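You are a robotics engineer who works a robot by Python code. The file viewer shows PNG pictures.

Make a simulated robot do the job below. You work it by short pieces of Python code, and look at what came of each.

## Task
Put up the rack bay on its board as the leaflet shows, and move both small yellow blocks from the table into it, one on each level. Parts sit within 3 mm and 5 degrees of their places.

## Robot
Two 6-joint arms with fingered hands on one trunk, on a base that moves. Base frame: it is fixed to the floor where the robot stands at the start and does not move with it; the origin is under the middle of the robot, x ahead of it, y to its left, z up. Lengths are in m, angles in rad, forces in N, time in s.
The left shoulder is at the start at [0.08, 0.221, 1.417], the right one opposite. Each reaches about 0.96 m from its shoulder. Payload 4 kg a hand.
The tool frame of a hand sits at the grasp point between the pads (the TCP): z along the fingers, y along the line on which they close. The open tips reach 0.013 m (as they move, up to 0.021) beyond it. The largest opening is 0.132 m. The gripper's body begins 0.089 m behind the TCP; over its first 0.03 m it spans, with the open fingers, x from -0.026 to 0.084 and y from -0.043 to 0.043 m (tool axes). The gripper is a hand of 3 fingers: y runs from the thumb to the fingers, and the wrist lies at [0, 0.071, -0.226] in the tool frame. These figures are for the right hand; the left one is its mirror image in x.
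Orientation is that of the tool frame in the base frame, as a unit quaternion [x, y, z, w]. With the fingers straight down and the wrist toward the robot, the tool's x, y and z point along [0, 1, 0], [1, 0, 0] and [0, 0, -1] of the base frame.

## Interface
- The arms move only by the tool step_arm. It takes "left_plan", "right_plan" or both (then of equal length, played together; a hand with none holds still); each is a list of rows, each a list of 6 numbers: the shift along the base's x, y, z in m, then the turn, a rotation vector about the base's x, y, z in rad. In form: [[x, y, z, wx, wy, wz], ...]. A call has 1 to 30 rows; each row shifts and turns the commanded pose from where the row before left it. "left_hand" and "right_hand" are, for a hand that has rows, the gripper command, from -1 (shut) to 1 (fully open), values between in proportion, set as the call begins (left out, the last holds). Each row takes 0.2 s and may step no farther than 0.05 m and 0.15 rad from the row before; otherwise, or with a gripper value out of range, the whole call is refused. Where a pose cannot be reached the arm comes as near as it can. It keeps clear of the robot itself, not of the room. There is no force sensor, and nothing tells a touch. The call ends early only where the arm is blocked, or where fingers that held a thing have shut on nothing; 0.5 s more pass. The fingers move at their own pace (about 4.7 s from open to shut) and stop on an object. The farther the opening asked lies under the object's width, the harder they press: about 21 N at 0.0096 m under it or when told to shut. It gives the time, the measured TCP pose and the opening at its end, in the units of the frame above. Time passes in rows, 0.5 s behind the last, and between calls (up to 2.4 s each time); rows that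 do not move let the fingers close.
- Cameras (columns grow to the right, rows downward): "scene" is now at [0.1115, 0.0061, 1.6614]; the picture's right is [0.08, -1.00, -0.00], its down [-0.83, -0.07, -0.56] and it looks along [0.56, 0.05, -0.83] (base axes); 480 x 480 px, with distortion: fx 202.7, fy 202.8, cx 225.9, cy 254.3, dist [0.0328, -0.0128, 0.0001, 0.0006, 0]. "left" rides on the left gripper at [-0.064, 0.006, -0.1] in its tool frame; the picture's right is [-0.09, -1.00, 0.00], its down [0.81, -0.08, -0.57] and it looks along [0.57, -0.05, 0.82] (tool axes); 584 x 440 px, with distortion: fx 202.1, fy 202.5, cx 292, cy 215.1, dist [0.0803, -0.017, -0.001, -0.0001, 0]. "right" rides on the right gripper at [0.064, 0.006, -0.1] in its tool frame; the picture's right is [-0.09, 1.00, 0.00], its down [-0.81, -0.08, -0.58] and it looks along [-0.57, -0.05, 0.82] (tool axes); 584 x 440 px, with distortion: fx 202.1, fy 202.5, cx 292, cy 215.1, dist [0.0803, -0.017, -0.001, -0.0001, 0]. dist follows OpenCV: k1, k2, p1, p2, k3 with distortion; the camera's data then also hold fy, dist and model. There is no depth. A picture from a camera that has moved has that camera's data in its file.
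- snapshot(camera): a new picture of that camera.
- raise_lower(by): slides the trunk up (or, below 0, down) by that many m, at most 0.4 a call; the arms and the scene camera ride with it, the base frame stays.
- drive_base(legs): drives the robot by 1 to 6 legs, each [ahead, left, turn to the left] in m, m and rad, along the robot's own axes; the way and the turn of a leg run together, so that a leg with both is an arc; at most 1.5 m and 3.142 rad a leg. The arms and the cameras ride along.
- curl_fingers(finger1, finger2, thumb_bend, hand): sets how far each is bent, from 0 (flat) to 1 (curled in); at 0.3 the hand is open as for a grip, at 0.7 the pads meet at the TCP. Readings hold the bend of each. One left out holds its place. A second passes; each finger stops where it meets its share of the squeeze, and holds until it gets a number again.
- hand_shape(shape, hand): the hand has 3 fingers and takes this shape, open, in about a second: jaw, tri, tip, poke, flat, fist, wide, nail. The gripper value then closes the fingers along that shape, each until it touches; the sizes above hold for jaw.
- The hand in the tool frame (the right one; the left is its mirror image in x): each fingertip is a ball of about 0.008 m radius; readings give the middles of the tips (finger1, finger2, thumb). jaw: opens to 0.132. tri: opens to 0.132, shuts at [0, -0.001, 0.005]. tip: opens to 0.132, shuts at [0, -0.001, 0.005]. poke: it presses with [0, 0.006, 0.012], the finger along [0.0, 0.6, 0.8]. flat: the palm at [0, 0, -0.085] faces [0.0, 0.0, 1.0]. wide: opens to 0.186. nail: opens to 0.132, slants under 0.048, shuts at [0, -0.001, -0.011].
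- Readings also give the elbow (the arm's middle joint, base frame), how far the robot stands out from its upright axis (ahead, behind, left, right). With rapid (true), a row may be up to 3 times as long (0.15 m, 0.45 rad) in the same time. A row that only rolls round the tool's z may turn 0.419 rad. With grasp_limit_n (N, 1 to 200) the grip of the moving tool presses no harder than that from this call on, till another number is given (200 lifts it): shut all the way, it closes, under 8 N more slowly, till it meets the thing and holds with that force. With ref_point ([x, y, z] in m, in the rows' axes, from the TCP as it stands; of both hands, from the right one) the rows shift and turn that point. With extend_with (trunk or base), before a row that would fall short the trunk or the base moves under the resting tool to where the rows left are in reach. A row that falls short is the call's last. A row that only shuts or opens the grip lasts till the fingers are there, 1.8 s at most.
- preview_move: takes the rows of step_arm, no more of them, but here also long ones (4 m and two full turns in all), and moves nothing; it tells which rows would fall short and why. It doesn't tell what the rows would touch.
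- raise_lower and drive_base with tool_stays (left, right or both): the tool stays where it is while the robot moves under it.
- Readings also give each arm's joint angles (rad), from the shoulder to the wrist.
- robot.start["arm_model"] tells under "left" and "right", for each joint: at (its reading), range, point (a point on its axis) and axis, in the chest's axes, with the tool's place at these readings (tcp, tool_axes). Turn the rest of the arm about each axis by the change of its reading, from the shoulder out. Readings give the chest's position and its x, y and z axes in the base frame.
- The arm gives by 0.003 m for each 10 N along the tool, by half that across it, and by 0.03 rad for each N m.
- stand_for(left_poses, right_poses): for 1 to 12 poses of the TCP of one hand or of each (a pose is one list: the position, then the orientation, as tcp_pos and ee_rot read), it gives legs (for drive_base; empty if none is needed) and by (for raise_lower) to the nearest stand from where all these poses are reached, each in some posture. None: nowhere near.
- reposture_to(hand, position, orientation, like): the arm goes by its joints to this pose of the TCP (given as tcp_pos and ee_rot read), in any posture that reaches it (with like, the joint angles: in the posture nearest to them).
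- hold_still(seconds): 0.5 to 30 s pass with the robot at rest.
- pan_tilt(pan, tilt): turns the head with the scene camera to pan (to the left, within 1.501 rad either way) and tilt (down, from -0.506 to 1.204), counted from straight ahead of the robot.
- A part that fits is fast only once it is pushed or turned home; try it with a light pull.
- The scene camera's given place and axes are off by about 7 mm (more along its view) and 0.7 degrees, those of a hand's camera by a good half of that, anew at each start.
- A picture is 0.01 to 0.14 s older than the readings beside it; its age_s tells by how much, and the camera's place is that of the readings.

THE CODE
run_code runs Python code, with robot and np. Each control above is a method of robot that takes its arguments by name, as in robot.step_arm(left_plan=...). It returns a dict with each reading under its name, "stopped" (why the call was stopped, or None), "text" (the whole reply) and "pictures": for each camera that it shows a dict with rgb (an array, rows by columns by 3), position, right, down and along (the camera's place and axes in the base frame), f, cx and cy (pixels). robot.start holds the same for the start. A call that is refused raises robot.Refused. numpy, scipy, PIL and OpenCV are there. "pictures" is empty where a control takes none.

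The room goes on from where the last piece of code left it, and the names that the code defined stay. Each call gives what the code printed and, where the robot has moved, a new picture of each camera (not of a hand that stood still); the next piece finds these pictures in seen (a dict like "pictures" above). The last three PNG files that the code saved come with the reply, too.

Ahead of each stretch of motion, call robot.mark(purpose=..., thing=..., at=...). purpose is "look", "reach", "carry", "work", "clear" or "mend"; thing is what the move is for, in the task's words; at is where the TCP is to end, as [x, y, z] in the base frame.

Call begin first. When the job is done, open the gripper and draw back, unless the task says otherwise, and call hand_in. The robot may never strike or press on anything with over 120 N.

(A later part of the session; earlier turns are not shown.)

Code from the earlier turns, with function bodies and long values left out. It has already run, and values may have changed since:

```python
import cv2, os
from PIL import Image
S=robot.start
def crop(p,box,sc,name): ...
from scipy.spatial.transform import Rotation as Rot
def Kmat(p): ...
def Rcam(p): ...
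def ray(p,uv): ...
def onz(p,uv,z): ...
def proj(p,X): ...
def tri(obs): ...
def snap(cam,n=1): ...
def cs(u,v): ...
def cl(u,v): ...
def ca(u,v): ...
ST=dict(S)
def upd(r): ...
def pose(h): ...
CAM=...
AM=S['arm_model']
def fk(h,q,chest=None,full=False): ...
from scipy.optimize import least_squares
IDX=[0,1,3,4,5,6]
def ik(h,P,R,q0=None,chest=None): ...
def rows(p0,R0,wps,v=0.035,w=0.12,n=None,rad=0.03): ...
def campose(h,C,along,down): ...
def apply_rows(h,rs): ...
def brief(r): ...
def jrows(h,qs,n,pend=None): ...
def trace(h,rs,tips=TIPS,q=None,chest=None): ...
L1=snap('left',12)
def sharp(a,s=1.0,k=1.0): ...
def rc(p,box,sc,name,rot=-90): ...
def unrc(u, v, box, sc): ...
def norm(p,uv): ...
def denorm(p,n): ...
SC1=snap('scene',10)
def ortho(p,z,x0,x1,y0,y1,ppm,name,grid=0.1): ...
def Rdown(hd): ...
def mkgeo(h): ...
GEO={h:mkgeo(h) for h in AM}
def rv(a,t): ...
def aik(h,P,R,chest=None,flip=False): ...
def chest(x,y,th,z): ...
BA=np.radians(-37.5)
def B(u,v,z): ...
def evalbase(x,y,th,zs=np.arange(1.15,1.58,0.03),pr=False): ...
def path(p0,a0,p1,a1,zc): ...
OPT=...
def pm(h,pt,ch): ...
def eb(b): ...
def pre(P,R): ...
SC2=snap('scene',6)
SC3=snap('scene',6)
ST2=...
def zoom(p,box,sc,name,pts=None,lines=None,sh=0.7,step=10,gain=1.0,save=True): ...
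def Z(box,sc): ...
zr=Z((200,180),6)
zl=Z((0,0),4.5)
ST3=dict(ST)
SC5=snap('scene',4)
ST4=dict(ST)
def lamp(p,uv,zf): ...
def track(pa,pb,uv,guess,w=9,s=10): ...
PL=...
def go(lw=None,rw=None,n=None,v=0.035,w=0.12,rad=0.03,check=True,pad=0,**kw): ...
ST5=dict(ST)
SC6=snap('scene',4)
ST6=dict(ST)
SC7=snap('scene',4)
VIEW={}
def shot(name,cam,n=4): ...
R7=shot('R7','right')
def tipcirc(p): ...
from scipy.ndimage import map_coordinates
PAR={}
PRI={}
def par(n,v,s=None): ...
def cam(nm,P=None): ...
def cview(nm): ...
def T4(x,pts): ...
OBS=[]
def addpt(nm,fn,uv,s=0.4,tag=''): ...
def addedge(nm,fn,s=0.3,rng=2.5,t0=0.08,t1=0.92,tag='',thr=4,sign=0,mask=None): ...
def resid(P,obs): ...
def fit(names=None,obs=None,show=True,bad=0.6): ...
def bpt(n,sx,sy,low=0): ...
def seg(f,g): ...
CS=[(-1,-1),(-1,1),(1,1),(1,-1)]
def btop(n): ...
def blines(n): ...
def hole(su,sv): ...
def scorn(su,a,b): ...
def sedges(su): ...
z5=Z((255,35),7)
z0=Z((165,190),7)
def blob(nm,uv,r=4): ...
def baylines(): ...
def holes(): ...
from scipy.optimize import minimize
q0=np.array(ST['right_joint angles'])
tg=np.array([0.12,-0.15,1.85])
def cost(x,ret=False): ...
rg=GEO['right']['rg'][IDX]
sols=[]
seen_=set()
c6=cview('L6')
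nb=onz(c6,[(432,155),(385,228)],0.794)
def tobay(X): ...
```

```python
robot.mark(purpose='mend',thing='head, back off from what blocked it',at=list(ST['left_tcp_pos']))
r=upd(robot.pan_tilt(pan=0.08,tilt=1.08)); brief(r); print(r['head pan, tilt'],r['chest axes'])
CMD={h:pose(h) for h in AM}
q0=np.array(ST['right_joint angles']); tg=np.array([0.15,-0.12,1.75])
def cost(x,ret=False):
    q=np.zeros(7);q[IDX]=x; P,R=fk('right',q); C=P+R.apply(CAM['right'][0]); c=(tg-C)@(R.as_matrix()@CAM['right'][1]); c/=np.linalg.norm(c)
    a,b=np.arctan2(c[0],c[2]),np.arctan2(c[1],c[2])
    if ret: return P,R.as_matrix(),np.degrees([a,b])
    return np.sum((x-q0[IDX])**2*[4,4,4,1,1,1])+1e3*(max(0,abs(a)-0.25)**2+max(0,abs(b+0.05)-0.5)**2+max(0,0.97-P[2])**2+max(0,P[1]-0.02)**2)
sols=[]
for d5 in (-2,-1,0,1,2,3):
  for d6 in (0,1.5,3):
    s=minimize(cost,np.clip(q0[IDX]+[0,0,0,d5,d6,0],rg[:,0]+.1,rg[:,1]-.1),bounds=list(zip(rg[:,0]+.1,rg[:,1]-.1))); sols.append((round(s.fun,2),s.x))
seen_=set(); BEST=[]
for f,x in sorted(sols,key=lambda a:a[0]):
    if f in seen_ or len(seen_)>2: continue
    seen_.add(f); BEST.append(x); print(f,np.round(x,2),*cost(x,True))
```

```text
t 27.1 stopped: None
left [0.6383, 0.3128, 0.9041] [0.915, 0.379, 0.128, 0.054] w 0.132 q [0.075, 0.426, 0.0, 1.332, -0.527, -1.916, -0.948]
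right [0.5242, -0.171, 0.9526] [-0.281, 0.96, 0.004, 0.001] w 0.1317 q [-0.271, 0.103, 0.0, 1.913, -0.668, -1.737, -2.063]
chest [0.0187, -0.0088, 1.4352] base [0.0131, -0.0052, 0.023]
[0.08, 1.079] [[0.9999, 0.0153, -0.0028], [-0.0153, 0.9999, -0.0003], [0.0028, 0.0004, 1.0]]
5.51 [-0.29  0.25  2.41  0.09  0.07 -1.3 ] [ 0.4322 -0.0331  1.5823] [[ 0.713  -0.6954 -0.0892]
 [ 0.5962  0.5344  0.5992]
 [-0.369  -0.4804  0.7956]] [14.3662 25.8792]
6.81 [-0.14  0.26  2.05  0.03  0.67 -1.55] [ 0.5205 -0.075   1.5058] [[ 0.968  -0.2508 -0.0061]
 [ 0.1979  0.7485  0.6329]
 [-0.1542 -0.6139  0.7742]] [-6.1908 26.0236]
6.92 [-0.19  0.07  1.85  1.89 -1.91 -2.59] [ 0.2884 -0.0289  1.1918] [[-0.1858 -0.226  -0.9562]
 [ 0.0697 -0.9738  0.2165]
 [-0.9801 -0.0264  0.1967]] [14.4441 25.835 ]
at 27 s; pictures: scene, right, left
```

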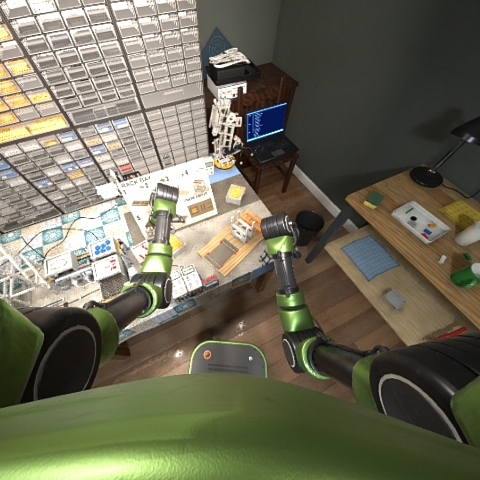

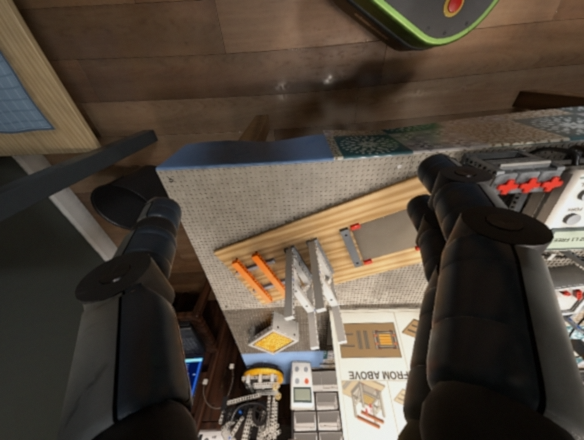

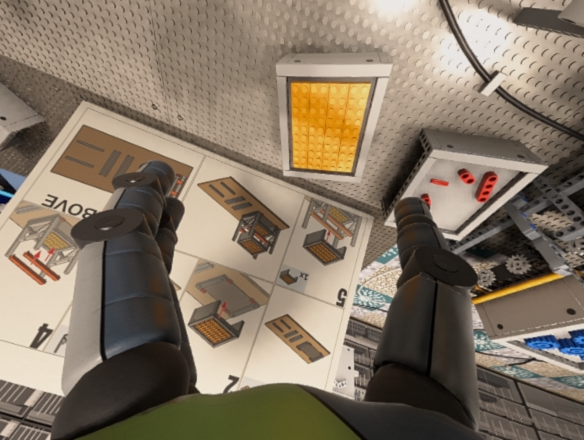

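```python
s=minimize(cost,[-0.3,0.15,2.0,-2.6,-1.8,-0.5],bounds=list(zip(rg[:,0]+.1,rg[:,1]-.1))); print(s.fun,np.round(s.x,2),*cost(s.x,True))
qlook=np.zeros(7); qlook[IDX]=s.x; qhome=np.array(ST['right_joint angles'])
pr_=jrows('right',[qhome,qlook],20); trace('right',pr_)
print(robot.preview_move(right_plan=pr_)['text'])
```

```text
6.953756483814235 [-0.38  0.15  2.11 -2.75 -1.91 -0.52] [ 0.3844 -0.2516  1.4127] [[ 0.2341  0.9721  0.0174]
 [-0.7032  0.1817 -0.6874]
 [-0.6714  0.1487  0.7261]] [-14.3817  25.8866]
[ 0.529 -0.179  0.958] step 0.011 0.074 [-0.28  0.11  1.9  -0.72 -1.74 -2.02] e0.000 [[0.482, -0.121, 0.95], [0.566, -0.245, 0.957]]
[ 0.538 -0.196  0.972] step 0.023 0.148 [-0.28  0.12  1.91 -0.83 -1.75 -1.94] e0.000 [[0.498, -0.134, 0.956], [0.568, -0.265, 0.978]]
[ 0.546 -0.213  0.987] step 0.024 0.150 [-0.29  0.12  1.93 -0.94 -1.76 -1.86] e0.000 [[0.515, -0.148, 0.965], [0.567, -0.284, 1.0]]
[ 0.552 -0.23   1.005] step 0.025 0.151 [-0.29  0.12  1.94 -1.05 -1.77 -1.78] e0.000 [[0.53, -0.164, 0.976], [0.565, -0.301, 1.024]]
[ 0.557 -0.246  1.025] step 0.026 0.152 [-0.3   0.12  1.95 -1.16 -1.78 -1.7 ] e0.000 [[0.544, -0.181, 0.99], [0.562, -0.317, 1.049]]
[ 0.56  -0.262  1.048] step 0.028 0.153 [-0.3   0.12  1.96 -1.27 -1.79 -1.61] e0.000 [[0.557, -0.198, 1.008], [0.556, -0.331, 1.076]]
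[ 0.561 -0.276  1.072] step 0.029 0.154 [-0.31  0.12  1.97 -1.38 -1.8  -1.53] e0.000 [[0.568, -0.215, 1.029], [0.548, -0.343, 1.104]]
[ 0.56  -0.289  1.099] step 0.030 0.155 [-0.31  0.13  1.98 -1.49 -1.81 -1.45] e0.000 [[0.577, -0.232, 1.053], [0.538, -0.353, 1.133]]
[ 0.557 -0.301  1.127] step 0.030 0.156 [-0.32  0.13  1.99 -1.6  -1.81 -1.37] e0.000 [[0.583, -0.249, 1.08], [0.526, -0.36, 1.162]]
[ 0.55  -0.31   1.156] step 0.031 0.157 [-0.32  0.13  2.01 -1.71 -1.82 -1.29] e0.000 [[0.586, -0.263, 1.109], [0.512, -0.364, 1.191]]
[ 0.542 -0.317  1.186] step 0.032 0.157 [-0.33  0.13  2.02 -1.82 -1.83 -1.21] e0.000 [[0.585, -0.276, 1.141], [0.496, -0.366, 1.22]]
[ 0.531 -0.321  1.217] step 0.033 0.158 [-0.33  0.13  2.03 -1.93 -1.84 -1.13] e0.000 [[0.582, -0.286, 1.175], [0.478, -0.365, 1.248]]
[ 0.517 -0.322  1.248] step 0.034 0.158 [-0.34  0.14  2.04 -2.04 -1.85 -1.05] e0.000 [[0.575, -0.294, 1.209], [0.459, -0.361, 1.275]]
[ 0.501 -0.321  1.278] step 0.034 0.159 [-0.35  0.14  2.05 -2.15 -1.86 -0.97] e0.000 [[0.564, -0.298, 1.245], [0.438, -0.354, 1.301]]
[ 0.483 -0.315  1.307] step 0.035 0.159 [-0.35  0.14  2.06 -2.26 -1.87 -0.88] e0.000 [[0.551, -0.298, 1.28], [0.416, -0.345, 1.325]]
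[ 0.463 -0.307  1.335] step 0.035 0.159 [-0.36  0.14  2.07 -2.36 -1.88 -0.8 ] e0.000 [[0.534, -0.295, 1.315], [0.393, -0.332, 1.347]]
[ 0.442 -0.295  1.36 ] step 0.035 0.159 [-0.36  0.14  2.09 -2.47 -1.89 -0.72] e0.000 [[0.515, -0.287, 1.348], [0.37, -0.317, 1.367]]
[ 0.419 -0.28   1.384] step 0.036 0.159 [-0.37  0.15  2.1  -2.58 -1.89 -0.64] e0.000 [[0.494, -0.275, 1.379], [0.346, -0.299, 1.384]]
[ 0.396 -0.262  1.404] step 0.036 0.159 [-0.37  0.15  2.11 -2.69 -1.9  -0.56] e0.000 [[0.471, -0.259, 1.407], [0.323, -0.279, 1.398]]
[ 0.384 -0.252  1.413] step 0.018 0.080 [-0.38  0.15  2.11 -2.75 -1.91 -0.52] e0.000 [[0.459, -0.25, 1.419], [0.312, -0.268, 1.404]]
every row is in reach
right fingertips at the last pose, as now bent (base frame): [[0.459, -0.252, 1.42], [0.453, -0.235, 1.436], [0.311, -0.269, 1.405]]
at 27 s; pictures: scene
```

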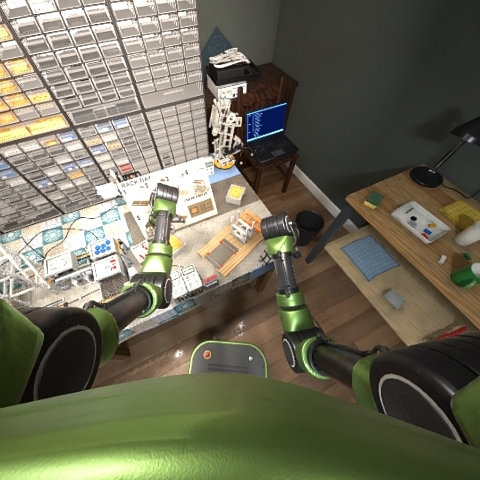

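```python
HOME_R=CMD['right']
pr_=jrows('right',[qhome,qlook],22)
robot.mark(purpose='look',thing='obstacle beside the head',at=[0.384,-0.252,1.413])
r=upd(robot.step_arm(right_plan=pr_)); apply_rows('right',pr_); brief(r)
RH=snap('right',6); zoom(RH,(0,0,584,440),2.4,'a.png',step=40,gain=1.6);
```

```text
t 32.2 stopped: None
left [0.6381, 0.3128, 0.9041] [0.915, 0.379, 0.128, 0.054] w 0.132 q [0.075, 0.426, 0.0, 1.332, -0.527, -1.916, -0.948]
right [0.3847, -0.2514, 1.4121] [0.286, 0.236, -0.575, 0.729] w 0.1317 q [-0.375, 0.143, 0.0, 2.122, -2.751, -1.908, -0.524]
chest [0.0184, -0.0088, 1.4352] base [0.0131, -0.0052, 0.023]
at 32 s; pictures: scene, right, a.png
```

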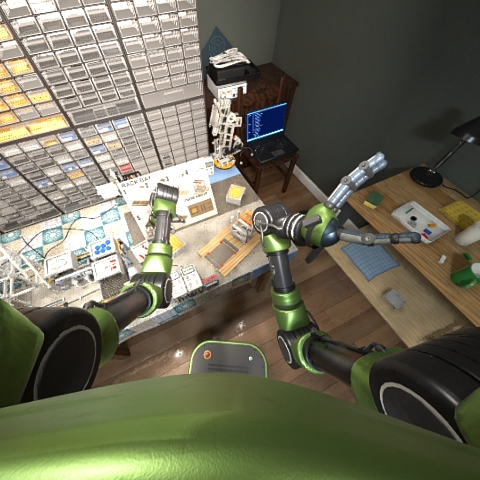

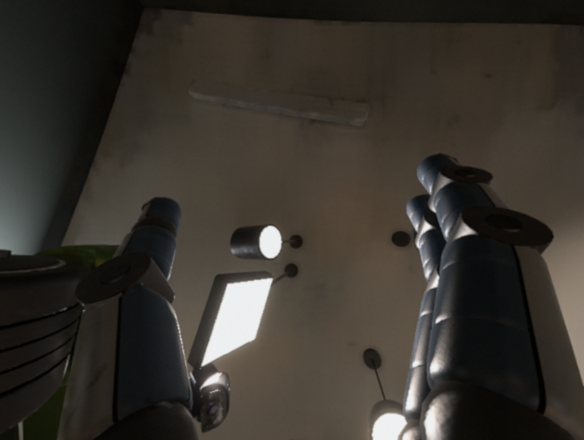

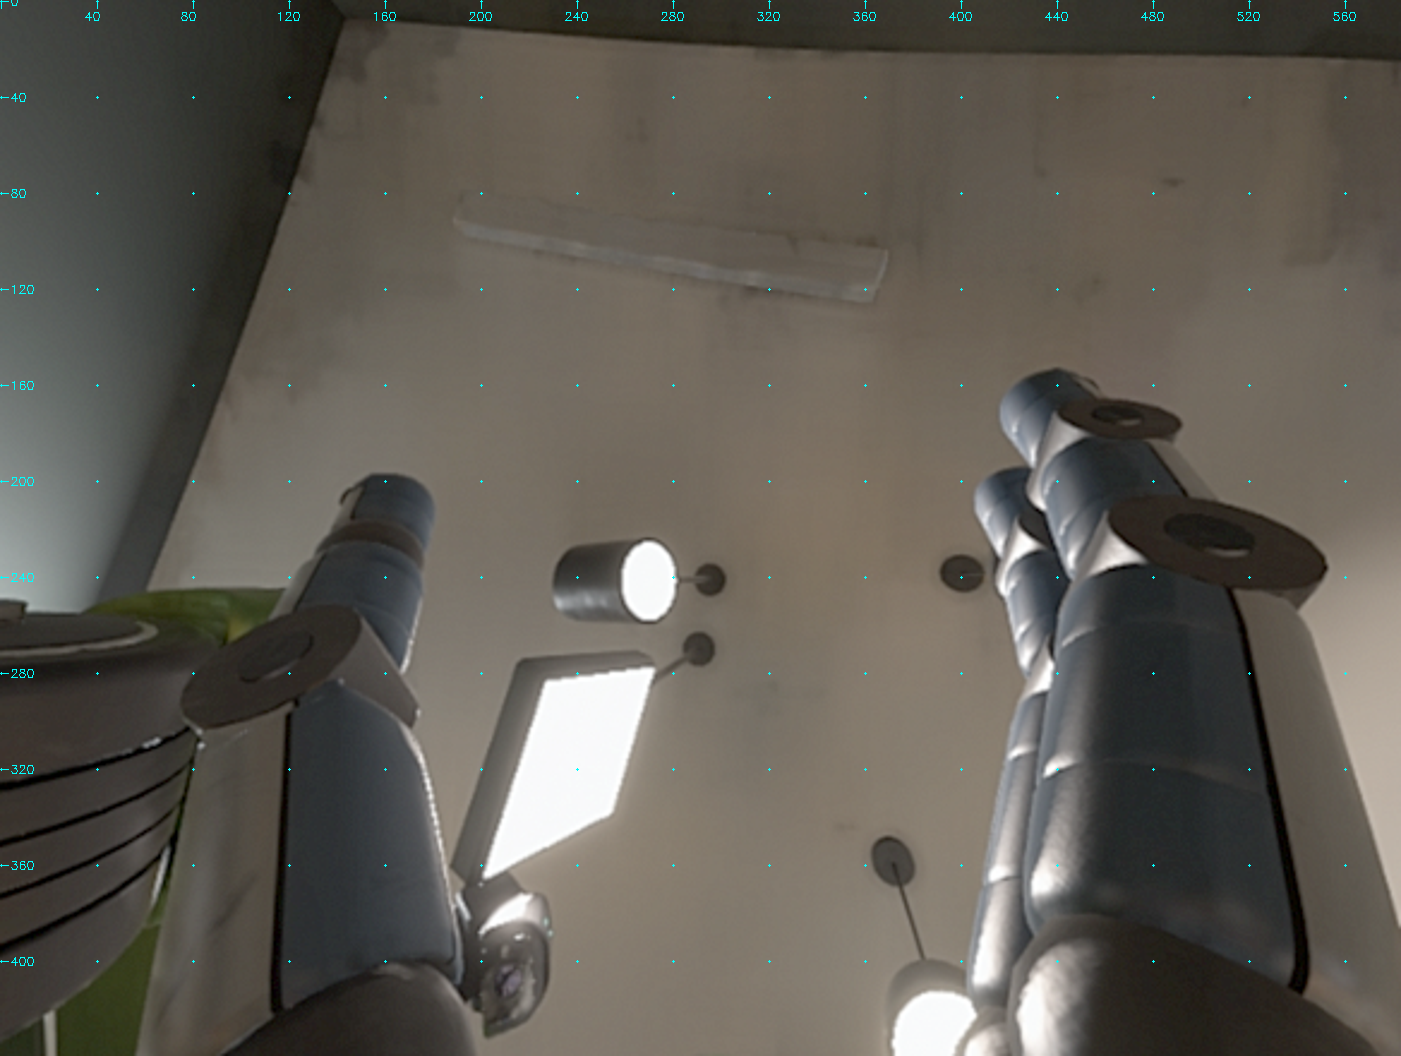

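```python
zoom(RH,(170,210,320,440),5,'a.png',step=10,gain=1.6)
z_=Z((0,0),2.4)
for a,b in [((961,573),(284,172)),((893,861),(100,94))]: print(tri([(RH,z_(*a)),(SC3,b)]))
zc=tri([(RH,z_(961,573)),(SC3,(284,172))])[0][2]
M1=onz(RH,[z_(698,649)],zc)[0]; M2=onz(RH,[z_(709,579)],zc)[0]; print('mounts',M1,M2,'cam',RH['position'])
cs_=np.array([z_(*c) for c in [(546,681),(655,666),(611,812),(483,880)]]); d=ray(RH,cs_)
s=np.linalg.svd(np.array([d[0],-d[1],d[2],-d[3]]).T)[2][-1]; s*=np.sign(s[0]); X=d*s[:,None]; c=X.mean(0)
C=RH['position']; k=np.linalg.norm(M1[:2]-C[:2])/np.linalg.norm(c[:2])
for kk in (k,0.93*k):
    Y=C+kk*X; print(Y,'centre',Y.mean(0),[np.linalg.norm(Y[i]-Y[(i+1)%4]) for i in range(4)])
n_=np.cross(Y[1]-Y[0],Y[3]-Y[0]); print('normal',n_/np.linalg.norm(n_),(Y[1]-Y[0])@(Y[3]-Y[0]))
d=ray(RH,[z_(615,581)])[0]; print('spot',C+d*np.linalg.norm(M2[:2]-C[:2])/np.linalg.norm(d[:2]))
print('scene cam px',proj(RH,[seen['scene']['position']]),proj(RH,[[0.05,-0.008,1.747]]))
```

```text
(array([ 0.7147, -0.1604,  2.4435]), [array([-0.1, -0.1]), array([-0.2,  0.1])])
(array([0.4111, 0.3474, 2.437 ]), [array([-0. , -0.1]), array([-0.2,  0. ])])
mounts [ 0.1197 -0.1283  2.4435] [ 0.1855 -0.2786  2.4435] cam [ 0.4032 -0.2261  1.2985]
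[[ 0.1532 -0.1944  1.7227]
 [ 0.1996 -0.1682  1.8888]
 [ 0.1041 -0.0166  1.8997]
 [ 0.0577 -0.0429  1.7335]] centre [ 0.1287 -0.1055  1.8112] [np.float64(0.17447225685453766), np.float64(0.17946202387847154), np.float64(0.17447225685453788), np.float64(0.17946202387847152)]
[[ 0.1707 -0.1967  1.693 ]
 [ 0.2139 -0.1722  1.8475]
 [ 0.125  -0.0313  1.8576]
 [ 0.0819 -0.0557  1.7031]] centre [ 0.1479 -0.114   1.7753] [np.float64(0.1622591988747202), np.float64(0.1668996822069785), np.float64(0.1622591988747202), np.float64(0.16689968220697848)]
normal [-0.7956 -0.5234  0.3051] 0.0011651451965740511
spot [ 0.1853 -0.2778  1.8546]
scene cam px [[211.6043 409.109 ]] [[204.046  381.4801]]
at 32 s; pictures: a.png
```

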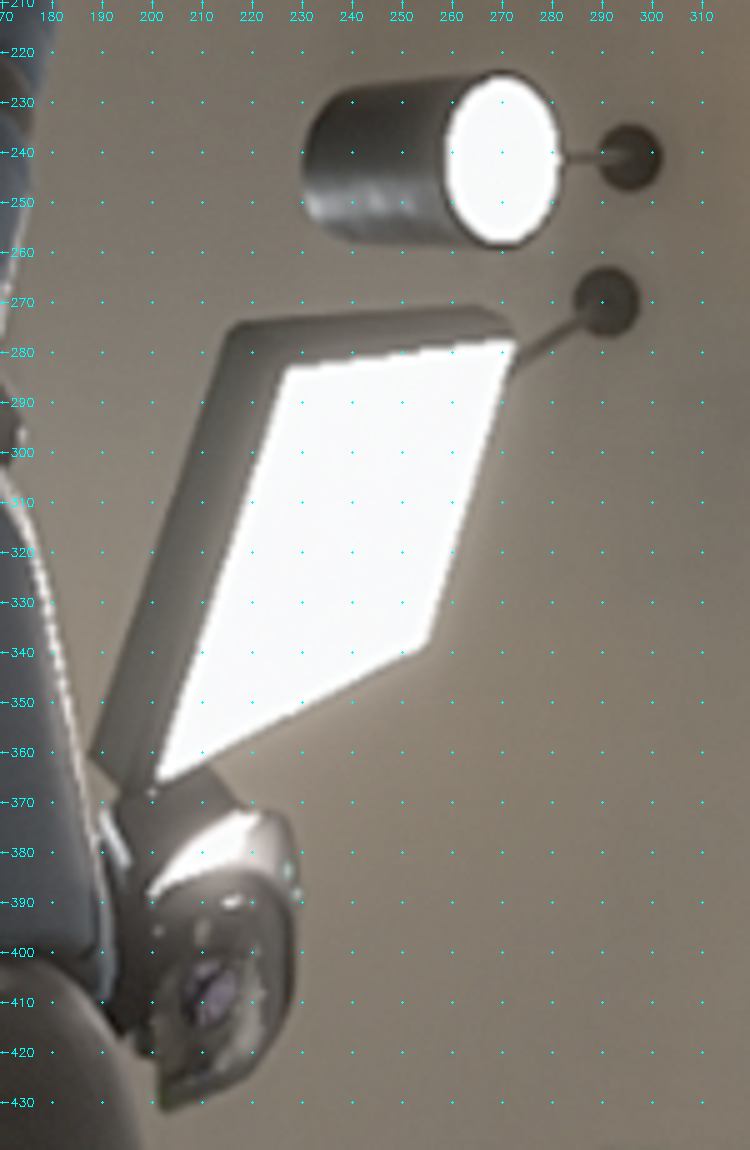

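```python
GX,GY,GT=0.33,-0.15,0.2
bx,by_,bt=0.013,-0.0085,0.0153
Rz=Rot.from_rotvec([0,0,-(GT-bt)])
tr=pre(B(395,75,1.07),Rdown(142)); qr=aik('right',*tr); print(tr[0],qr)
for z in (1.46,1.5,1.54,1.58): print(z,{n:round(float(pm(h,pt,chest(GX,GY,GT,z))),2) for n,(h,pt) in PL.items()})
print('zp',max([z for z in np.arange(1.1,1.58,0.02) if pm('right',OPT['blk2p'][168,168],chest(GX,GY,GT,z))>0.1]+[0]))
def gv(w): return float(np.clip(2*w/0.132-1,-1,1))
b=PAR['blk1']; hd1=np.degrees(b[3])-90
n=21
pr_=jrows('right',[ST['right_joint angles'],qr[0]],n)
pl_=[[0.]*6]*(n-8)+rows(*CMD['left'],[([b[0],b[1],0.835],Rdown(hd1))],n=8)
t=robot.preview_move(left_plan=pl_,right_plan=pr_)['text']; print(t,max(np.linalg.norm(x[3:]) for x in pr_))
if 'fall short' not in t:
    robot.mark(purpose='reach',thing='small yellow block (near one)',at=[float(b[0]),float(b[1]),0.799])
    r=upd(robot.step_arm(left_plan=pl_,right_plan=pr_,left_hand=gv(0.112))); apply_rows('left',pl_); apply_rows('right',pr_); brief(r); print(r['left_fingertips'],CMD['left'][0])
    shot('L8','left'); shot('R8','right')
    zoom(cview('L8'),(60,0,520,400),3,'a.png',step=20,lines=blines('blk1')+tipcirc(VIEW['L8']))
```

```text
[ 0.5234 -0.0916  1.07  ] (array([-0.4478,  0.3054,  0.    ,  2.0173, -0.7453, -1.9861, -2.2611]), np.float64(0.021013187135781708), np.float64(1.0895119757128873))
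1.46 {'blk1': 0.15, 'obs': 0.04, 'fr142': -0.03, 'fr-38': 0.11, 'frL': 0.27, 'beams': 0.22, 'blk2': -0.06, 'blk2b': 0.14}
1.5 {'blk1': 0.24, 'obs': 0.05, 'fr142': 0.07, 'fr-38': 0.2, 'frL': 0.36, 'beams': 0.25, 'blk2': 0.03, 'blk2b': 0.23}
1.54 {'blk1': 0.34, 'obs': 0.07, 'fr142': 0.17, 'fr-38': 0.29, 'frL': 0.4, 'beams': 0.29, 'blk2': 0.12, 'blk2b': 0.32}
1.58 {'blk1': 0.44, 'obs': 0.1, 'fr142': -1.01, 'fr-38': 0.39, 'frL': 0.45, 'beams': -1.04, 'blk2': 0.22, 'blk2b': 0.42}
zp 1.3400000000000003
every row is in reach
left fingertips at the last pose, as now bent (base frame): [[0.683, 0.264, 0.83], [0.698, 0.282, 0.83], [0.576, 0.368, 0.831]]
right fingertips at the last pose, as now bent (base frame): [[0.465, -0.046, 1.065], [0.483, -0.03, 1.065], [0.573, -0.15, 1.066]] 0.15844129884940406
Traceback (most recent call last):
  File "code32", line 16, in <module>
    r=upd(robot.step_arm(left_plan=pl_,right_plan=pr_,left_hand=gv(0.112))); apply_rows('left',pl_); apply_rows('right',pr_); brief(r); print(r['left_fingertips'],CMD['left'][0])
          ~~~~~~~~~~~~~~^^^^^^^^^^^^^^^^^^^^^^^^^^^^^^^^^^^^^^^^^^^^^^^^^^
Refused: row 2 steps farther than a row can; nothing moved
at 32 s; pictures: scene
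```

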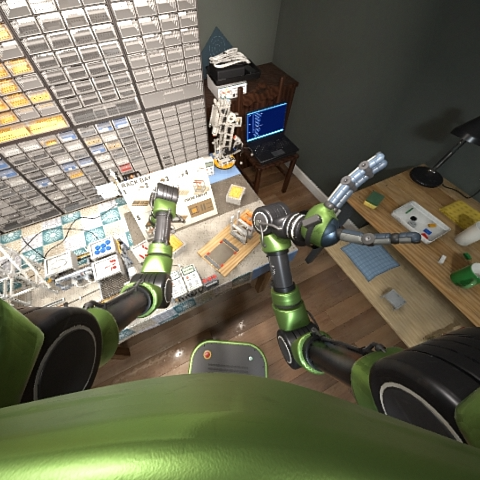

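```python
tr=(np.array([0.52,-0.22,1.06]),Rdown(131)); qr=aik('right',*tr); print(qr)
n=24
pr_=jrows('right',[ST['right_joint angles'],qr[0]],n)
pl_=[[0.]*6]*(n-8)+rows(*CMD['left'],[([b[0],b[1],0.835],Rdown(hd1))],n=8)
t=robot.preview_move(left_plan=pl_,right_plan=pr_)['text']; print(t,max(np.linalg.norm(x[3:]) for x in pr_))
if 'fall short' not in t:
    robot.mark(purpose='reach',thing='small yellow block (near one)',at=[float(b[0]),float(b[1]),0.799])
    r=upd(robot.step_arm(left_plan=pl_,right_plan=pr_,left_hand=gv(0.112))); apply_rows('left',pl_); apply_rows('right',pr_); brief(r); print(r['left_fingertips'],CMD['left'][0])
    shot('L8','left'); shot('R8','right')
    zoom(cview('L8'),(60,0,520,400),3,'a.png',step=20,lines=blines('blk1')+tipcirc(VIEW['L8']))
```

```text
(array([-0.1473,  0.194 ,  0.    ,  2.1451, -0.6078, -1.8655, -2.4483]), np.float64(0.14158721532180074), np.float64(1.074968100852029))
every row is in reach
left fingertips at the last pose, as now bent (base frame): [[0.683, 0.264, 0.83], [0.698, 0.282, 0.83], [0.576, 0.368, 0.831]]
right fingertips at the last pose, as now bent (base frame): [[0.462, -0.174, 1.055], [0.48, -0.158, 1.055], [0.569, -0.278, 1.056]] 0.14209785129652477
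t 37.6 stopped: None
left [0.6329, 0.3209, 0.8357] [0.905, 0.426, 0.0, -0.001] w 0.1119 q [0.087, 0.703, 0.0, 0.651, -0.497, -1.848, -0.808]
right [0.5194, -0.2226, 1.0593] [-0.351, 0.936, -0.002, 0.002] w 0.1317 q [-0.141, 0.182, 0.0, 2.162, -0.607, -1.859, -2.456]
chest [0.0187, -0.009, 1.4352] base [0.0131, -0.0052, 0.023]
[[-0.012, 0.0641, 0.005], [0.0127, 0.0636, 0.0051], [-0.0002, -0.0647, 0.004]] [0.6341 0.3213 0.835 ]
at 38 s; pictures: scene, right, left, a.png
```

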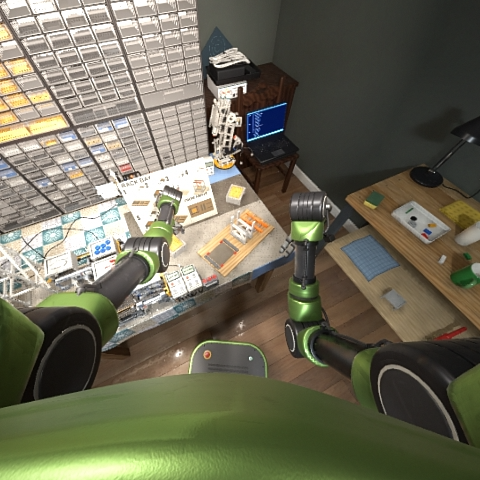

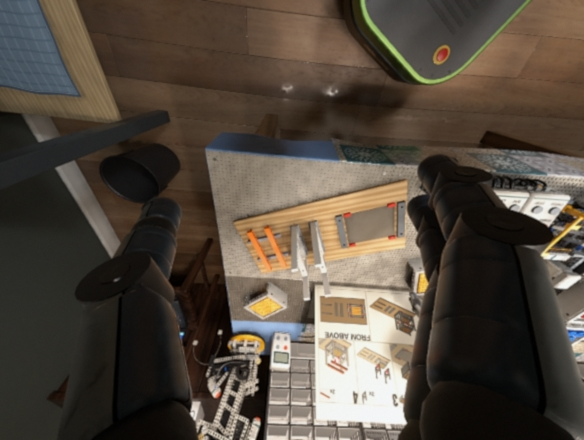

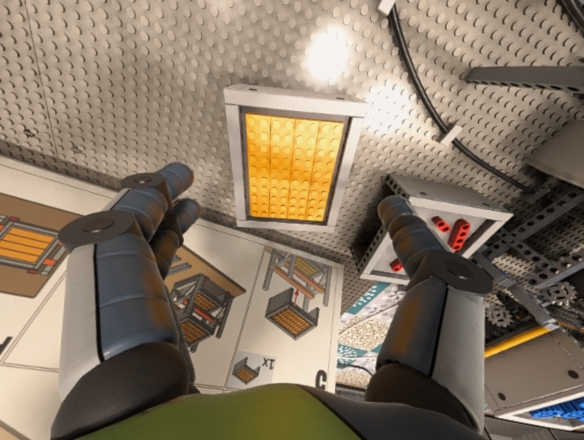

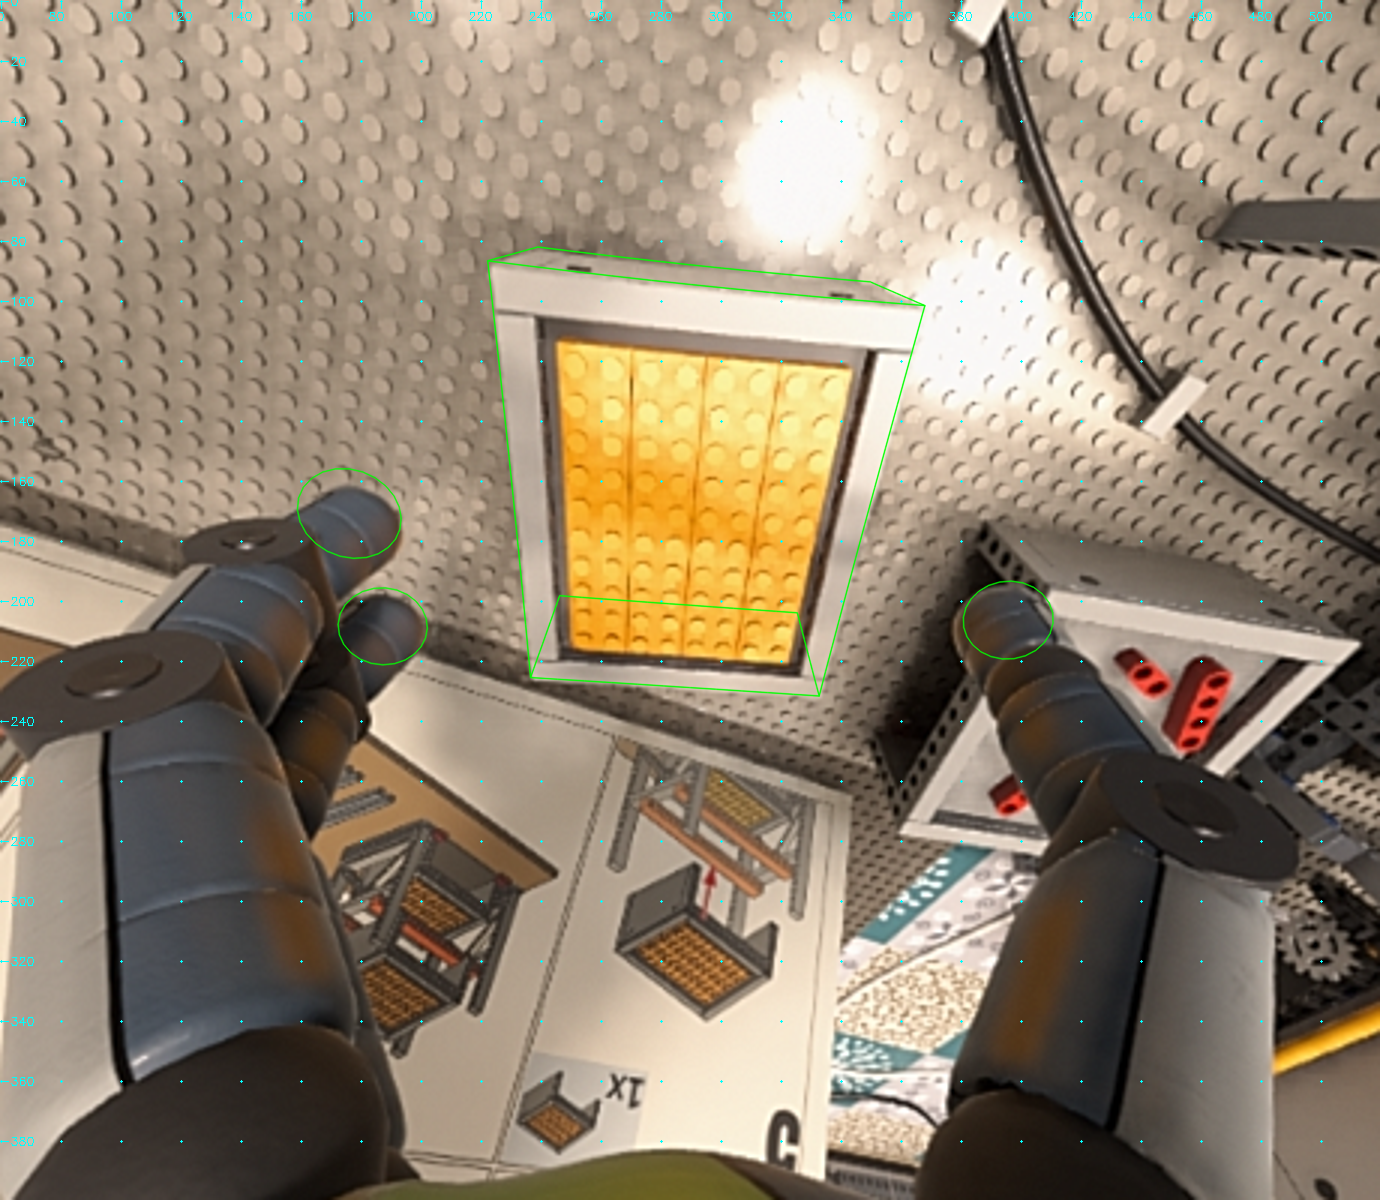

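```python
L1['h']='left'; VIEW['L1']=L1
for i,e in enumerate(btop('blk1')): addedge('L8',e,tag='b%d'%i,rng=1.8)
PRI['bdim']=(np.array([.052,.044,.048]),np.array([.0003,.0003,.002]))
fit(show=['he_left','he_right','blk1','bdim','bay','sdim'])
zoom(cview('L1'),(430,215,584,365),7,'a.png',lines=blines('blk1'))
zoom(cview('L1'),(170,25,420,360),3.6,'b.png',step=20)
zoom(cview('L5'),(0,90,400,400),3.6,'c.png',step=20);
```

```text
he_left [-0.3  0.7 -1.6 -0.6 -1.5  9.4] +- [0.9 1.2 1.3 1.9 2.3 2.3]
he_right [ 1.   2.5  5.4  2.2 -1.  -0.7] +- [1.9 1.8 2.2 3.9 3.9 4.1]
blk1 [634.4 321.5 794.6 879.1] +- [0.7 0.7 1.7 2.8]
bdim [51.9 43.8 48.2] +- [0.1 0.1 1. ]
bay [ 610.6   72.8  768.8 -664.7] +- [0.9 1.  1.8 2.5]
sdim [67.2 40.   7.8 52.1] +- [0.3 0.1 0.1 0.2]
cost 153.0 bad: [('L2', 'b', 0.7), ('L2', 'b', 0.6), ('L0', 's-1_0', 0.7)]
at 38 s; pictures: a.png, b.png, c.png
```

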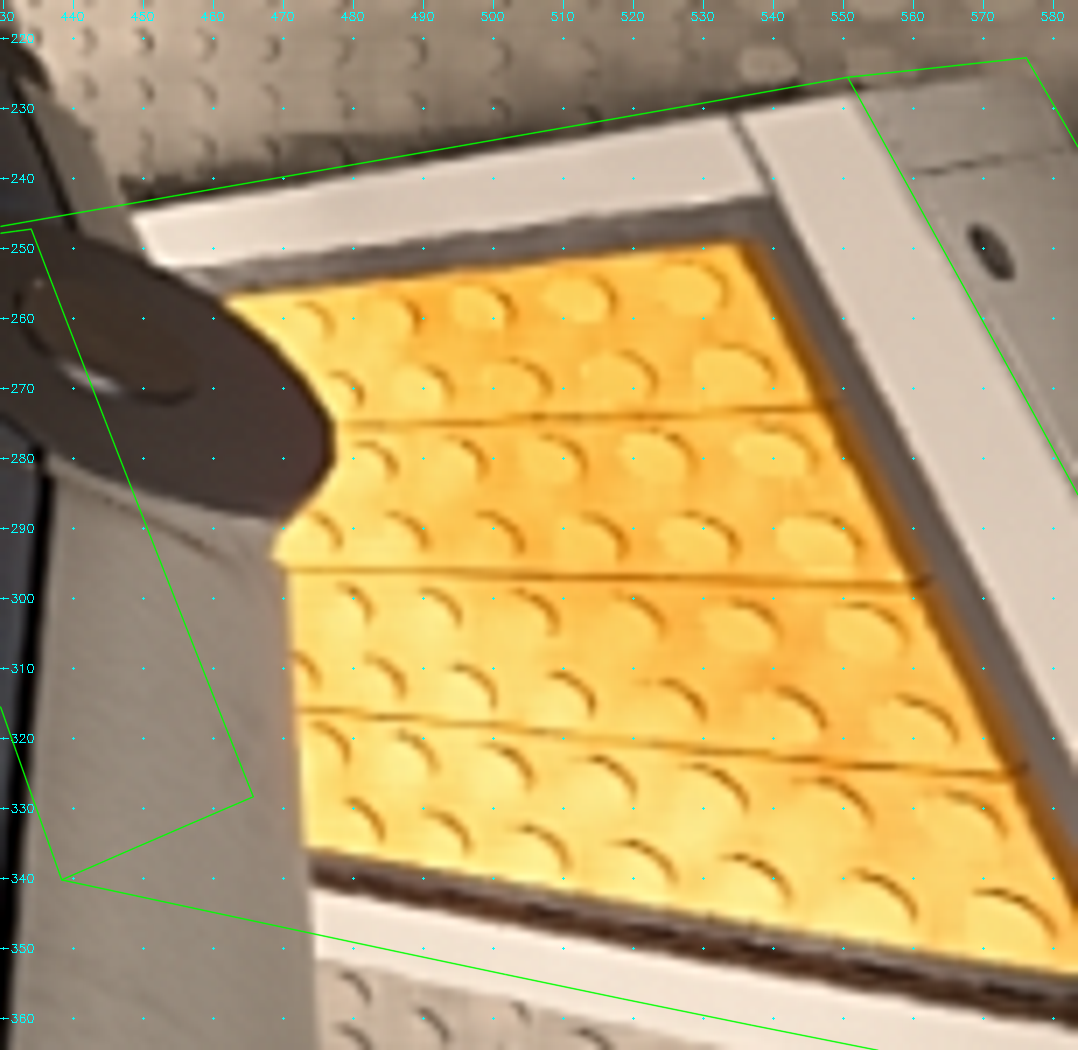

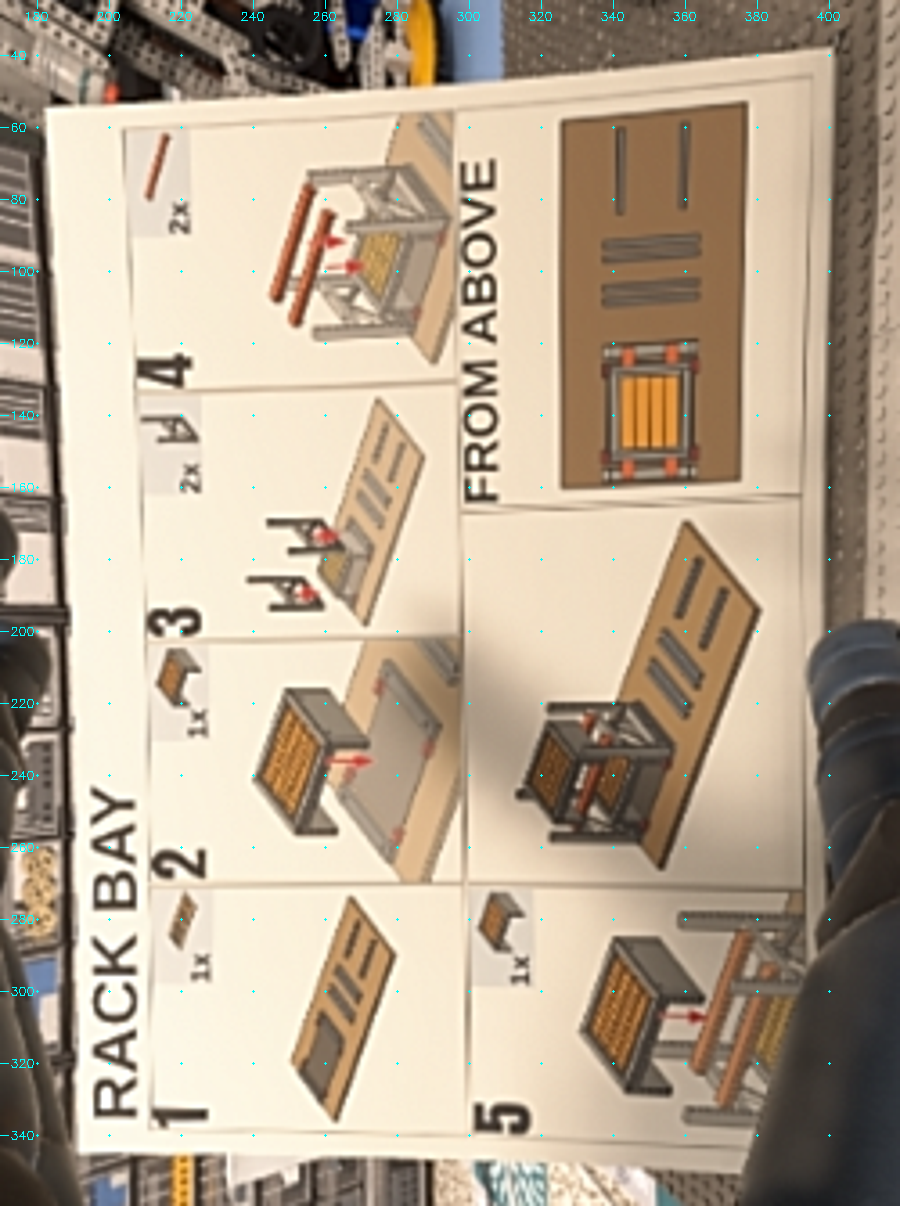

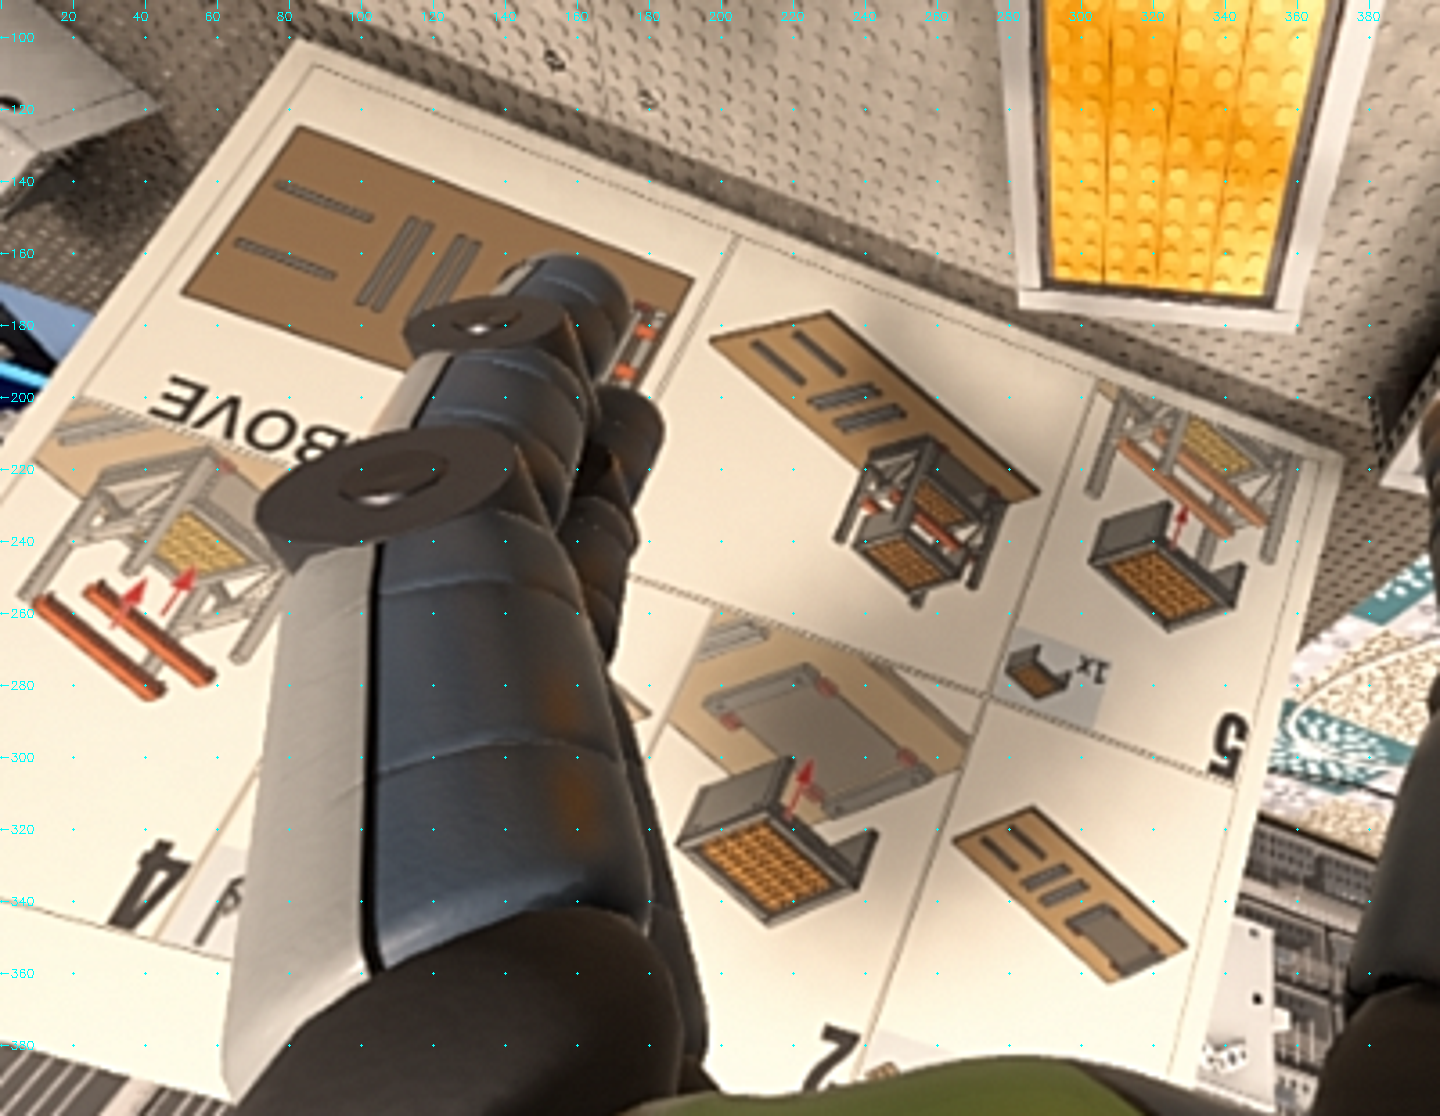

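```python
def freept(n,obs,s=0.5):
    X,e=tri([(cview(nm),uv) for nm,uv in obs]); par(n,X)
    for nm,uv in obs: addpt(nm,(lambda P,n=n:P[n]),uv,s,n)
    print(n,X,e)
z1=Z((170,25),3.6); z2=Z((0,90),3.6); z8=Z((60,0),3)
freept('p1',[('L1',z1(747,102)),('L5',z2(299,125))])
freept('p2',[('L1',z1(561,120)),('L5',z2(181,295))])
freept('p3',[('L1',z1(741,481)),('L5',z2(695,279))])
freept('p4',[('L1',z1(762,610)),('L5',z2(829,310))])
freept('p5',[('L1',z1(662,870)),('L5',z2(1042,492)),('L8',z8(558,874))])
freept('p6',[('L1',z1(466,885)),('L5',z2(988,698)),('L8',z8(502,1072))])
freept('p7',[('L1',z1(335,1122)),('L5',z2(1188,944))])
freept('p8',[('L1',z1(832,46)),('L5',z2(299,38))])
za=Z((430,215),7); addpt('L1',bpt('blk1',-1,-1),za(852,96),tag='b')
fit(show=False)
for i in (0,1,3): addedge('L1',btop('blk1')[i],tag='b%d'%i,rng=1.8,mask=lambda uv:uv[:,0]>480)
fit(show=['he_left','he_right','blk1','bdim','bay','sdim','v_L1','v_L8','v_L5'])
M={h:[] for h in AM}
for nm,p in VIEW.items():
    if 'st' in p:
        h=p['h']; R=Rot.from_quat(p['st'][h+'_ee_rot']); M[h].append(np.r_[R.inv().apply(p['position']-p['st'][h+'_tcp_pos']),Rot.from_matrix(R.inv().as_matrix()@Rcam(p)).as_rotvec()])
for h in M: print(h,np.array(M[h]),np.mean(M[h],0))
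```

```text
p1 [0.8904 0.1398 0.7732] [array([ 0., -0.]), array([0., 0.])]
p2 [0.921  0.1582 0.8339] [array([ 0.1, -0.1]), array([-0. ,  0.2])]
p3 [0.8109 0.2603 0.7794] [array([ 0.1, -0. ]), array([-0. ,  0.1])]
p4 [0.7777 0.2994 0.7773] [array([ 0.2, -0. ]), array([-0. ,  0.2])]
p5 [0.7435 0.3966 0.8082] [array([ 0.6, -0.3]), array([-0.2,  0.4]), array([0.5, 0.3])]
p6 [0.8038 0.4485 0.8499] [array([ 2.7, -4.5]), array([ 2.4, -4.1]), array([ 1.4, 14.4])]
p7 [0.7498 0.5215 0.9212] [array([ 0.7, -0.5]), array([0.2, 1.1])]
p8 [0.8906 0.1161 0.7427] [array([ 0.1, -0. ]), array([0. , 0.1])]
he_left [-1.2  0.2 -0.6  3.4  5.2  3.2] +- [0.6 0.7 0.8 1.6 1.9 2. ]
he_right [-0.4  3.4  6.6  2.3 -0.4 -4.2] +- [1.8 1.6 2.1 3.8 3.9 4.1]
blk1 [633.9 321.3 793.1 888.1] +- [0.5 0.6 0.9 2.3]
bdim [51.8 43.8 48.3] +- [0.1 0.1 1. ]
bay [ 612.    72.5  767.7 -656.9] +- [0.8 1.  1.  2.2]
sdim [67.1 40.   7.8 52.1] +- [0.3 0.1 0.1 0.2]
v_L5 [0.3 0.8 0.  0.3 3.3 0.3] +- [0.3 0.3 0.3 1.3 1.2 1.1]
v_L8 [-0.5 -0.6 -0.4  1.3 -2.9  2.7] +- [0.3 0.3 0.3 1.3 1.4 1.2]
v_L1 [ 0.1  0.1 -0.  -1.  -0.4 -3.8] +- [0.4 0.4 0.5 1.4 1.4 1.3]
cost 528.8 bad: [('L2', 'b', 0.7), ('L2', 'b', 0.7), ('L0', 's-1_0', 0.8), ('L1', 'p5', 0.8), ('L5', 'p5', 1.0), ('L8', 'p5', 0.9), ('L1', 'p6', 4.2), ('L5', 'p6', 3.1), ('L8', 'p6', 2.9)]
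left [[-0.0647  0.0064 -0.0996 -0.463   0.506  -1.6069]
 [-0.0631  0.0044 -0.0988 -0.4649  0.5094 -1.6033]
 [-0.0653  0.0053 -0.0987 -0.4645  0.5092 -1.604 ]
 [-0.0635  0.0041 -0.0985 -0.4641  0.5056 -1.6079]
 [-0.0639  0.0041 -0.0984 -0.465   0.5073 -1.6078]
 [-0.0647  0.0043 -0.1004 -0.4627  0.5087 -1.6067]
 [-0.0632  0.0049 -0.101  -0.4639  0.5089 -1.6068]] [-0.0641  0.0048 -0.0993 -0.464   0.5079 -1.6062]
right [[ 0.0636  0.0068 -0.0988 -0.4631 -0.5097  1.6065]
 [ 0.0661  0.007  -0.0985 -0.4627 -0.5072  1.6046]
 [ 0.0655  0.0068 -0.0996 -0.4643 -0.5061  1.6073]
 [ 0.0655  0.006  -0.1002 -0.4629 -0.508   1.6045]
 [ 0.0655  0.007  -0.0989 -0.4627 -0.5078  1.6061]
 [ 0.0636  0.0049 -0.1008 -0.4619 -0.5079  1.6052]] [ 0.065   0.0064 -0.0995 -0.4629 -0.5078  1.6057]
at 38 s; pictures: none, as the robot has not moved
```

```python
OBS[:]=[o for o in OBS if not(o[0]=='L8' and o[5]=='p6')]
fit(show=['he_left','he_right','blk1','bdim','bay','sdim','v_L1','v_L8','v_L5'])
CAM={'left':(np.array([-0.0643,0.0057,-0.0996]),Rot.from_rotvec([-0.4635,0.5078,-1.606]).as_matrix()),'right':(np.array([0.0643,0.0057,-0.0996]),Rot.from_rotvec([-0.4635,-0.5078,1.606]).as_matrix())}
def tool(nm,P=None):
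    P=PAR if P is None else P; p=VIEW[nm]; h=p['h']; v=P.get('v_'+nm,np.zeros(6))
    if 'Rc' not in p: p['Rc']=Rcam(p)
    R=cv2.Rodrigues(v[3:])[0]@p['Rc']@CAM[h][1].T; return p['position']+v[:3]-R@CAM[h][0],R
def tipcirc(nm):
    p=cview(nm); h=p['h']; T,R=tool(nm); out=[]
    for t in p['st'][h+'_fingertips']:
        c=R@np.array(t)+T; d=c-p['position']; d/=np.linalg.norm(d); a=np.cross(d,[1,0,0.3]); a/=np.linalg.norm(a); b=np.cross(d,a)
        P=[c+0.008*(a*np.cos(x)+b*np.sin(x)) for x in np.linspace(0,2*np.pi,25)]; out+=list(zip(P[:-1],P[1:]))
    return out
T,R=tool('L8'); print(T,CMD['left'][0],np.degrees((Rot.from_matrix(R)*CMD['left'][1].inv()).as_rotvec())); print('block top centre in tool',R.T@(PAR['blk1'][:3]-T))
im=np.vstack([zoom(cview(p),(110,140,480,270),4,'',lines=tipcirc(p),step=20,gain=1.5,save=False) for p in ('L0','L8','R0')]); Image.fromarray(im).save('b.png')
```

```text
he_left [ 1.   0.6 -1.7  0.8 -3.1  8. ] +- [0.6 0.7 0.8 1.6 1.9 2. ]
he_right [ 1.   2.   5.   2.1 -0.6 -0.7] +- [1.8 1.6 2.1 3.8 3.9 4.1]
blk1 [633.4 321.7 794.4 879.3] +- [0.5 0.6 0.8 2.4]
bdim [51.8 43.8 48.3] +- [0.1 0.1 1. ]
bay [ 609.7   72.7  768.9 -664.5] +- [0.8 1.  1.  2.2]
sdim [67.4 40.   7.8 52.1] +- [0.3 0.1 0.1 0.2]
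v_L5 [-0.2  0.1  0.4  0.9 -0.  -0.5] +- [0.3 0.3 0.3 1.3 1.2 1.2]
v_L8 [ 0.1 -0.4 -0.4 -1.   0.4 -0.4] +- [0.3 0.3 0.3 1.4 1.4 1.3]
v_L1 [ 0.3 -0.1 -0.4 -1.  -0.7 -0. ] +- [0.4 0.4 0.5 1.4 1.4 1.3]
cost 163.9 bad: [('L2', 'b', 0.7), ('L2', 'b', 0.6), ('L0', 's-1_0', 0.8)]
[0.6331 0.3219 0.8367] [0.6341 0.3213 0.835 ] [0.0933 0.0468 0.103 ]
block top centre in tool [-0.      0.0004  0.0423]
at 38 s; pictures: b.png
```

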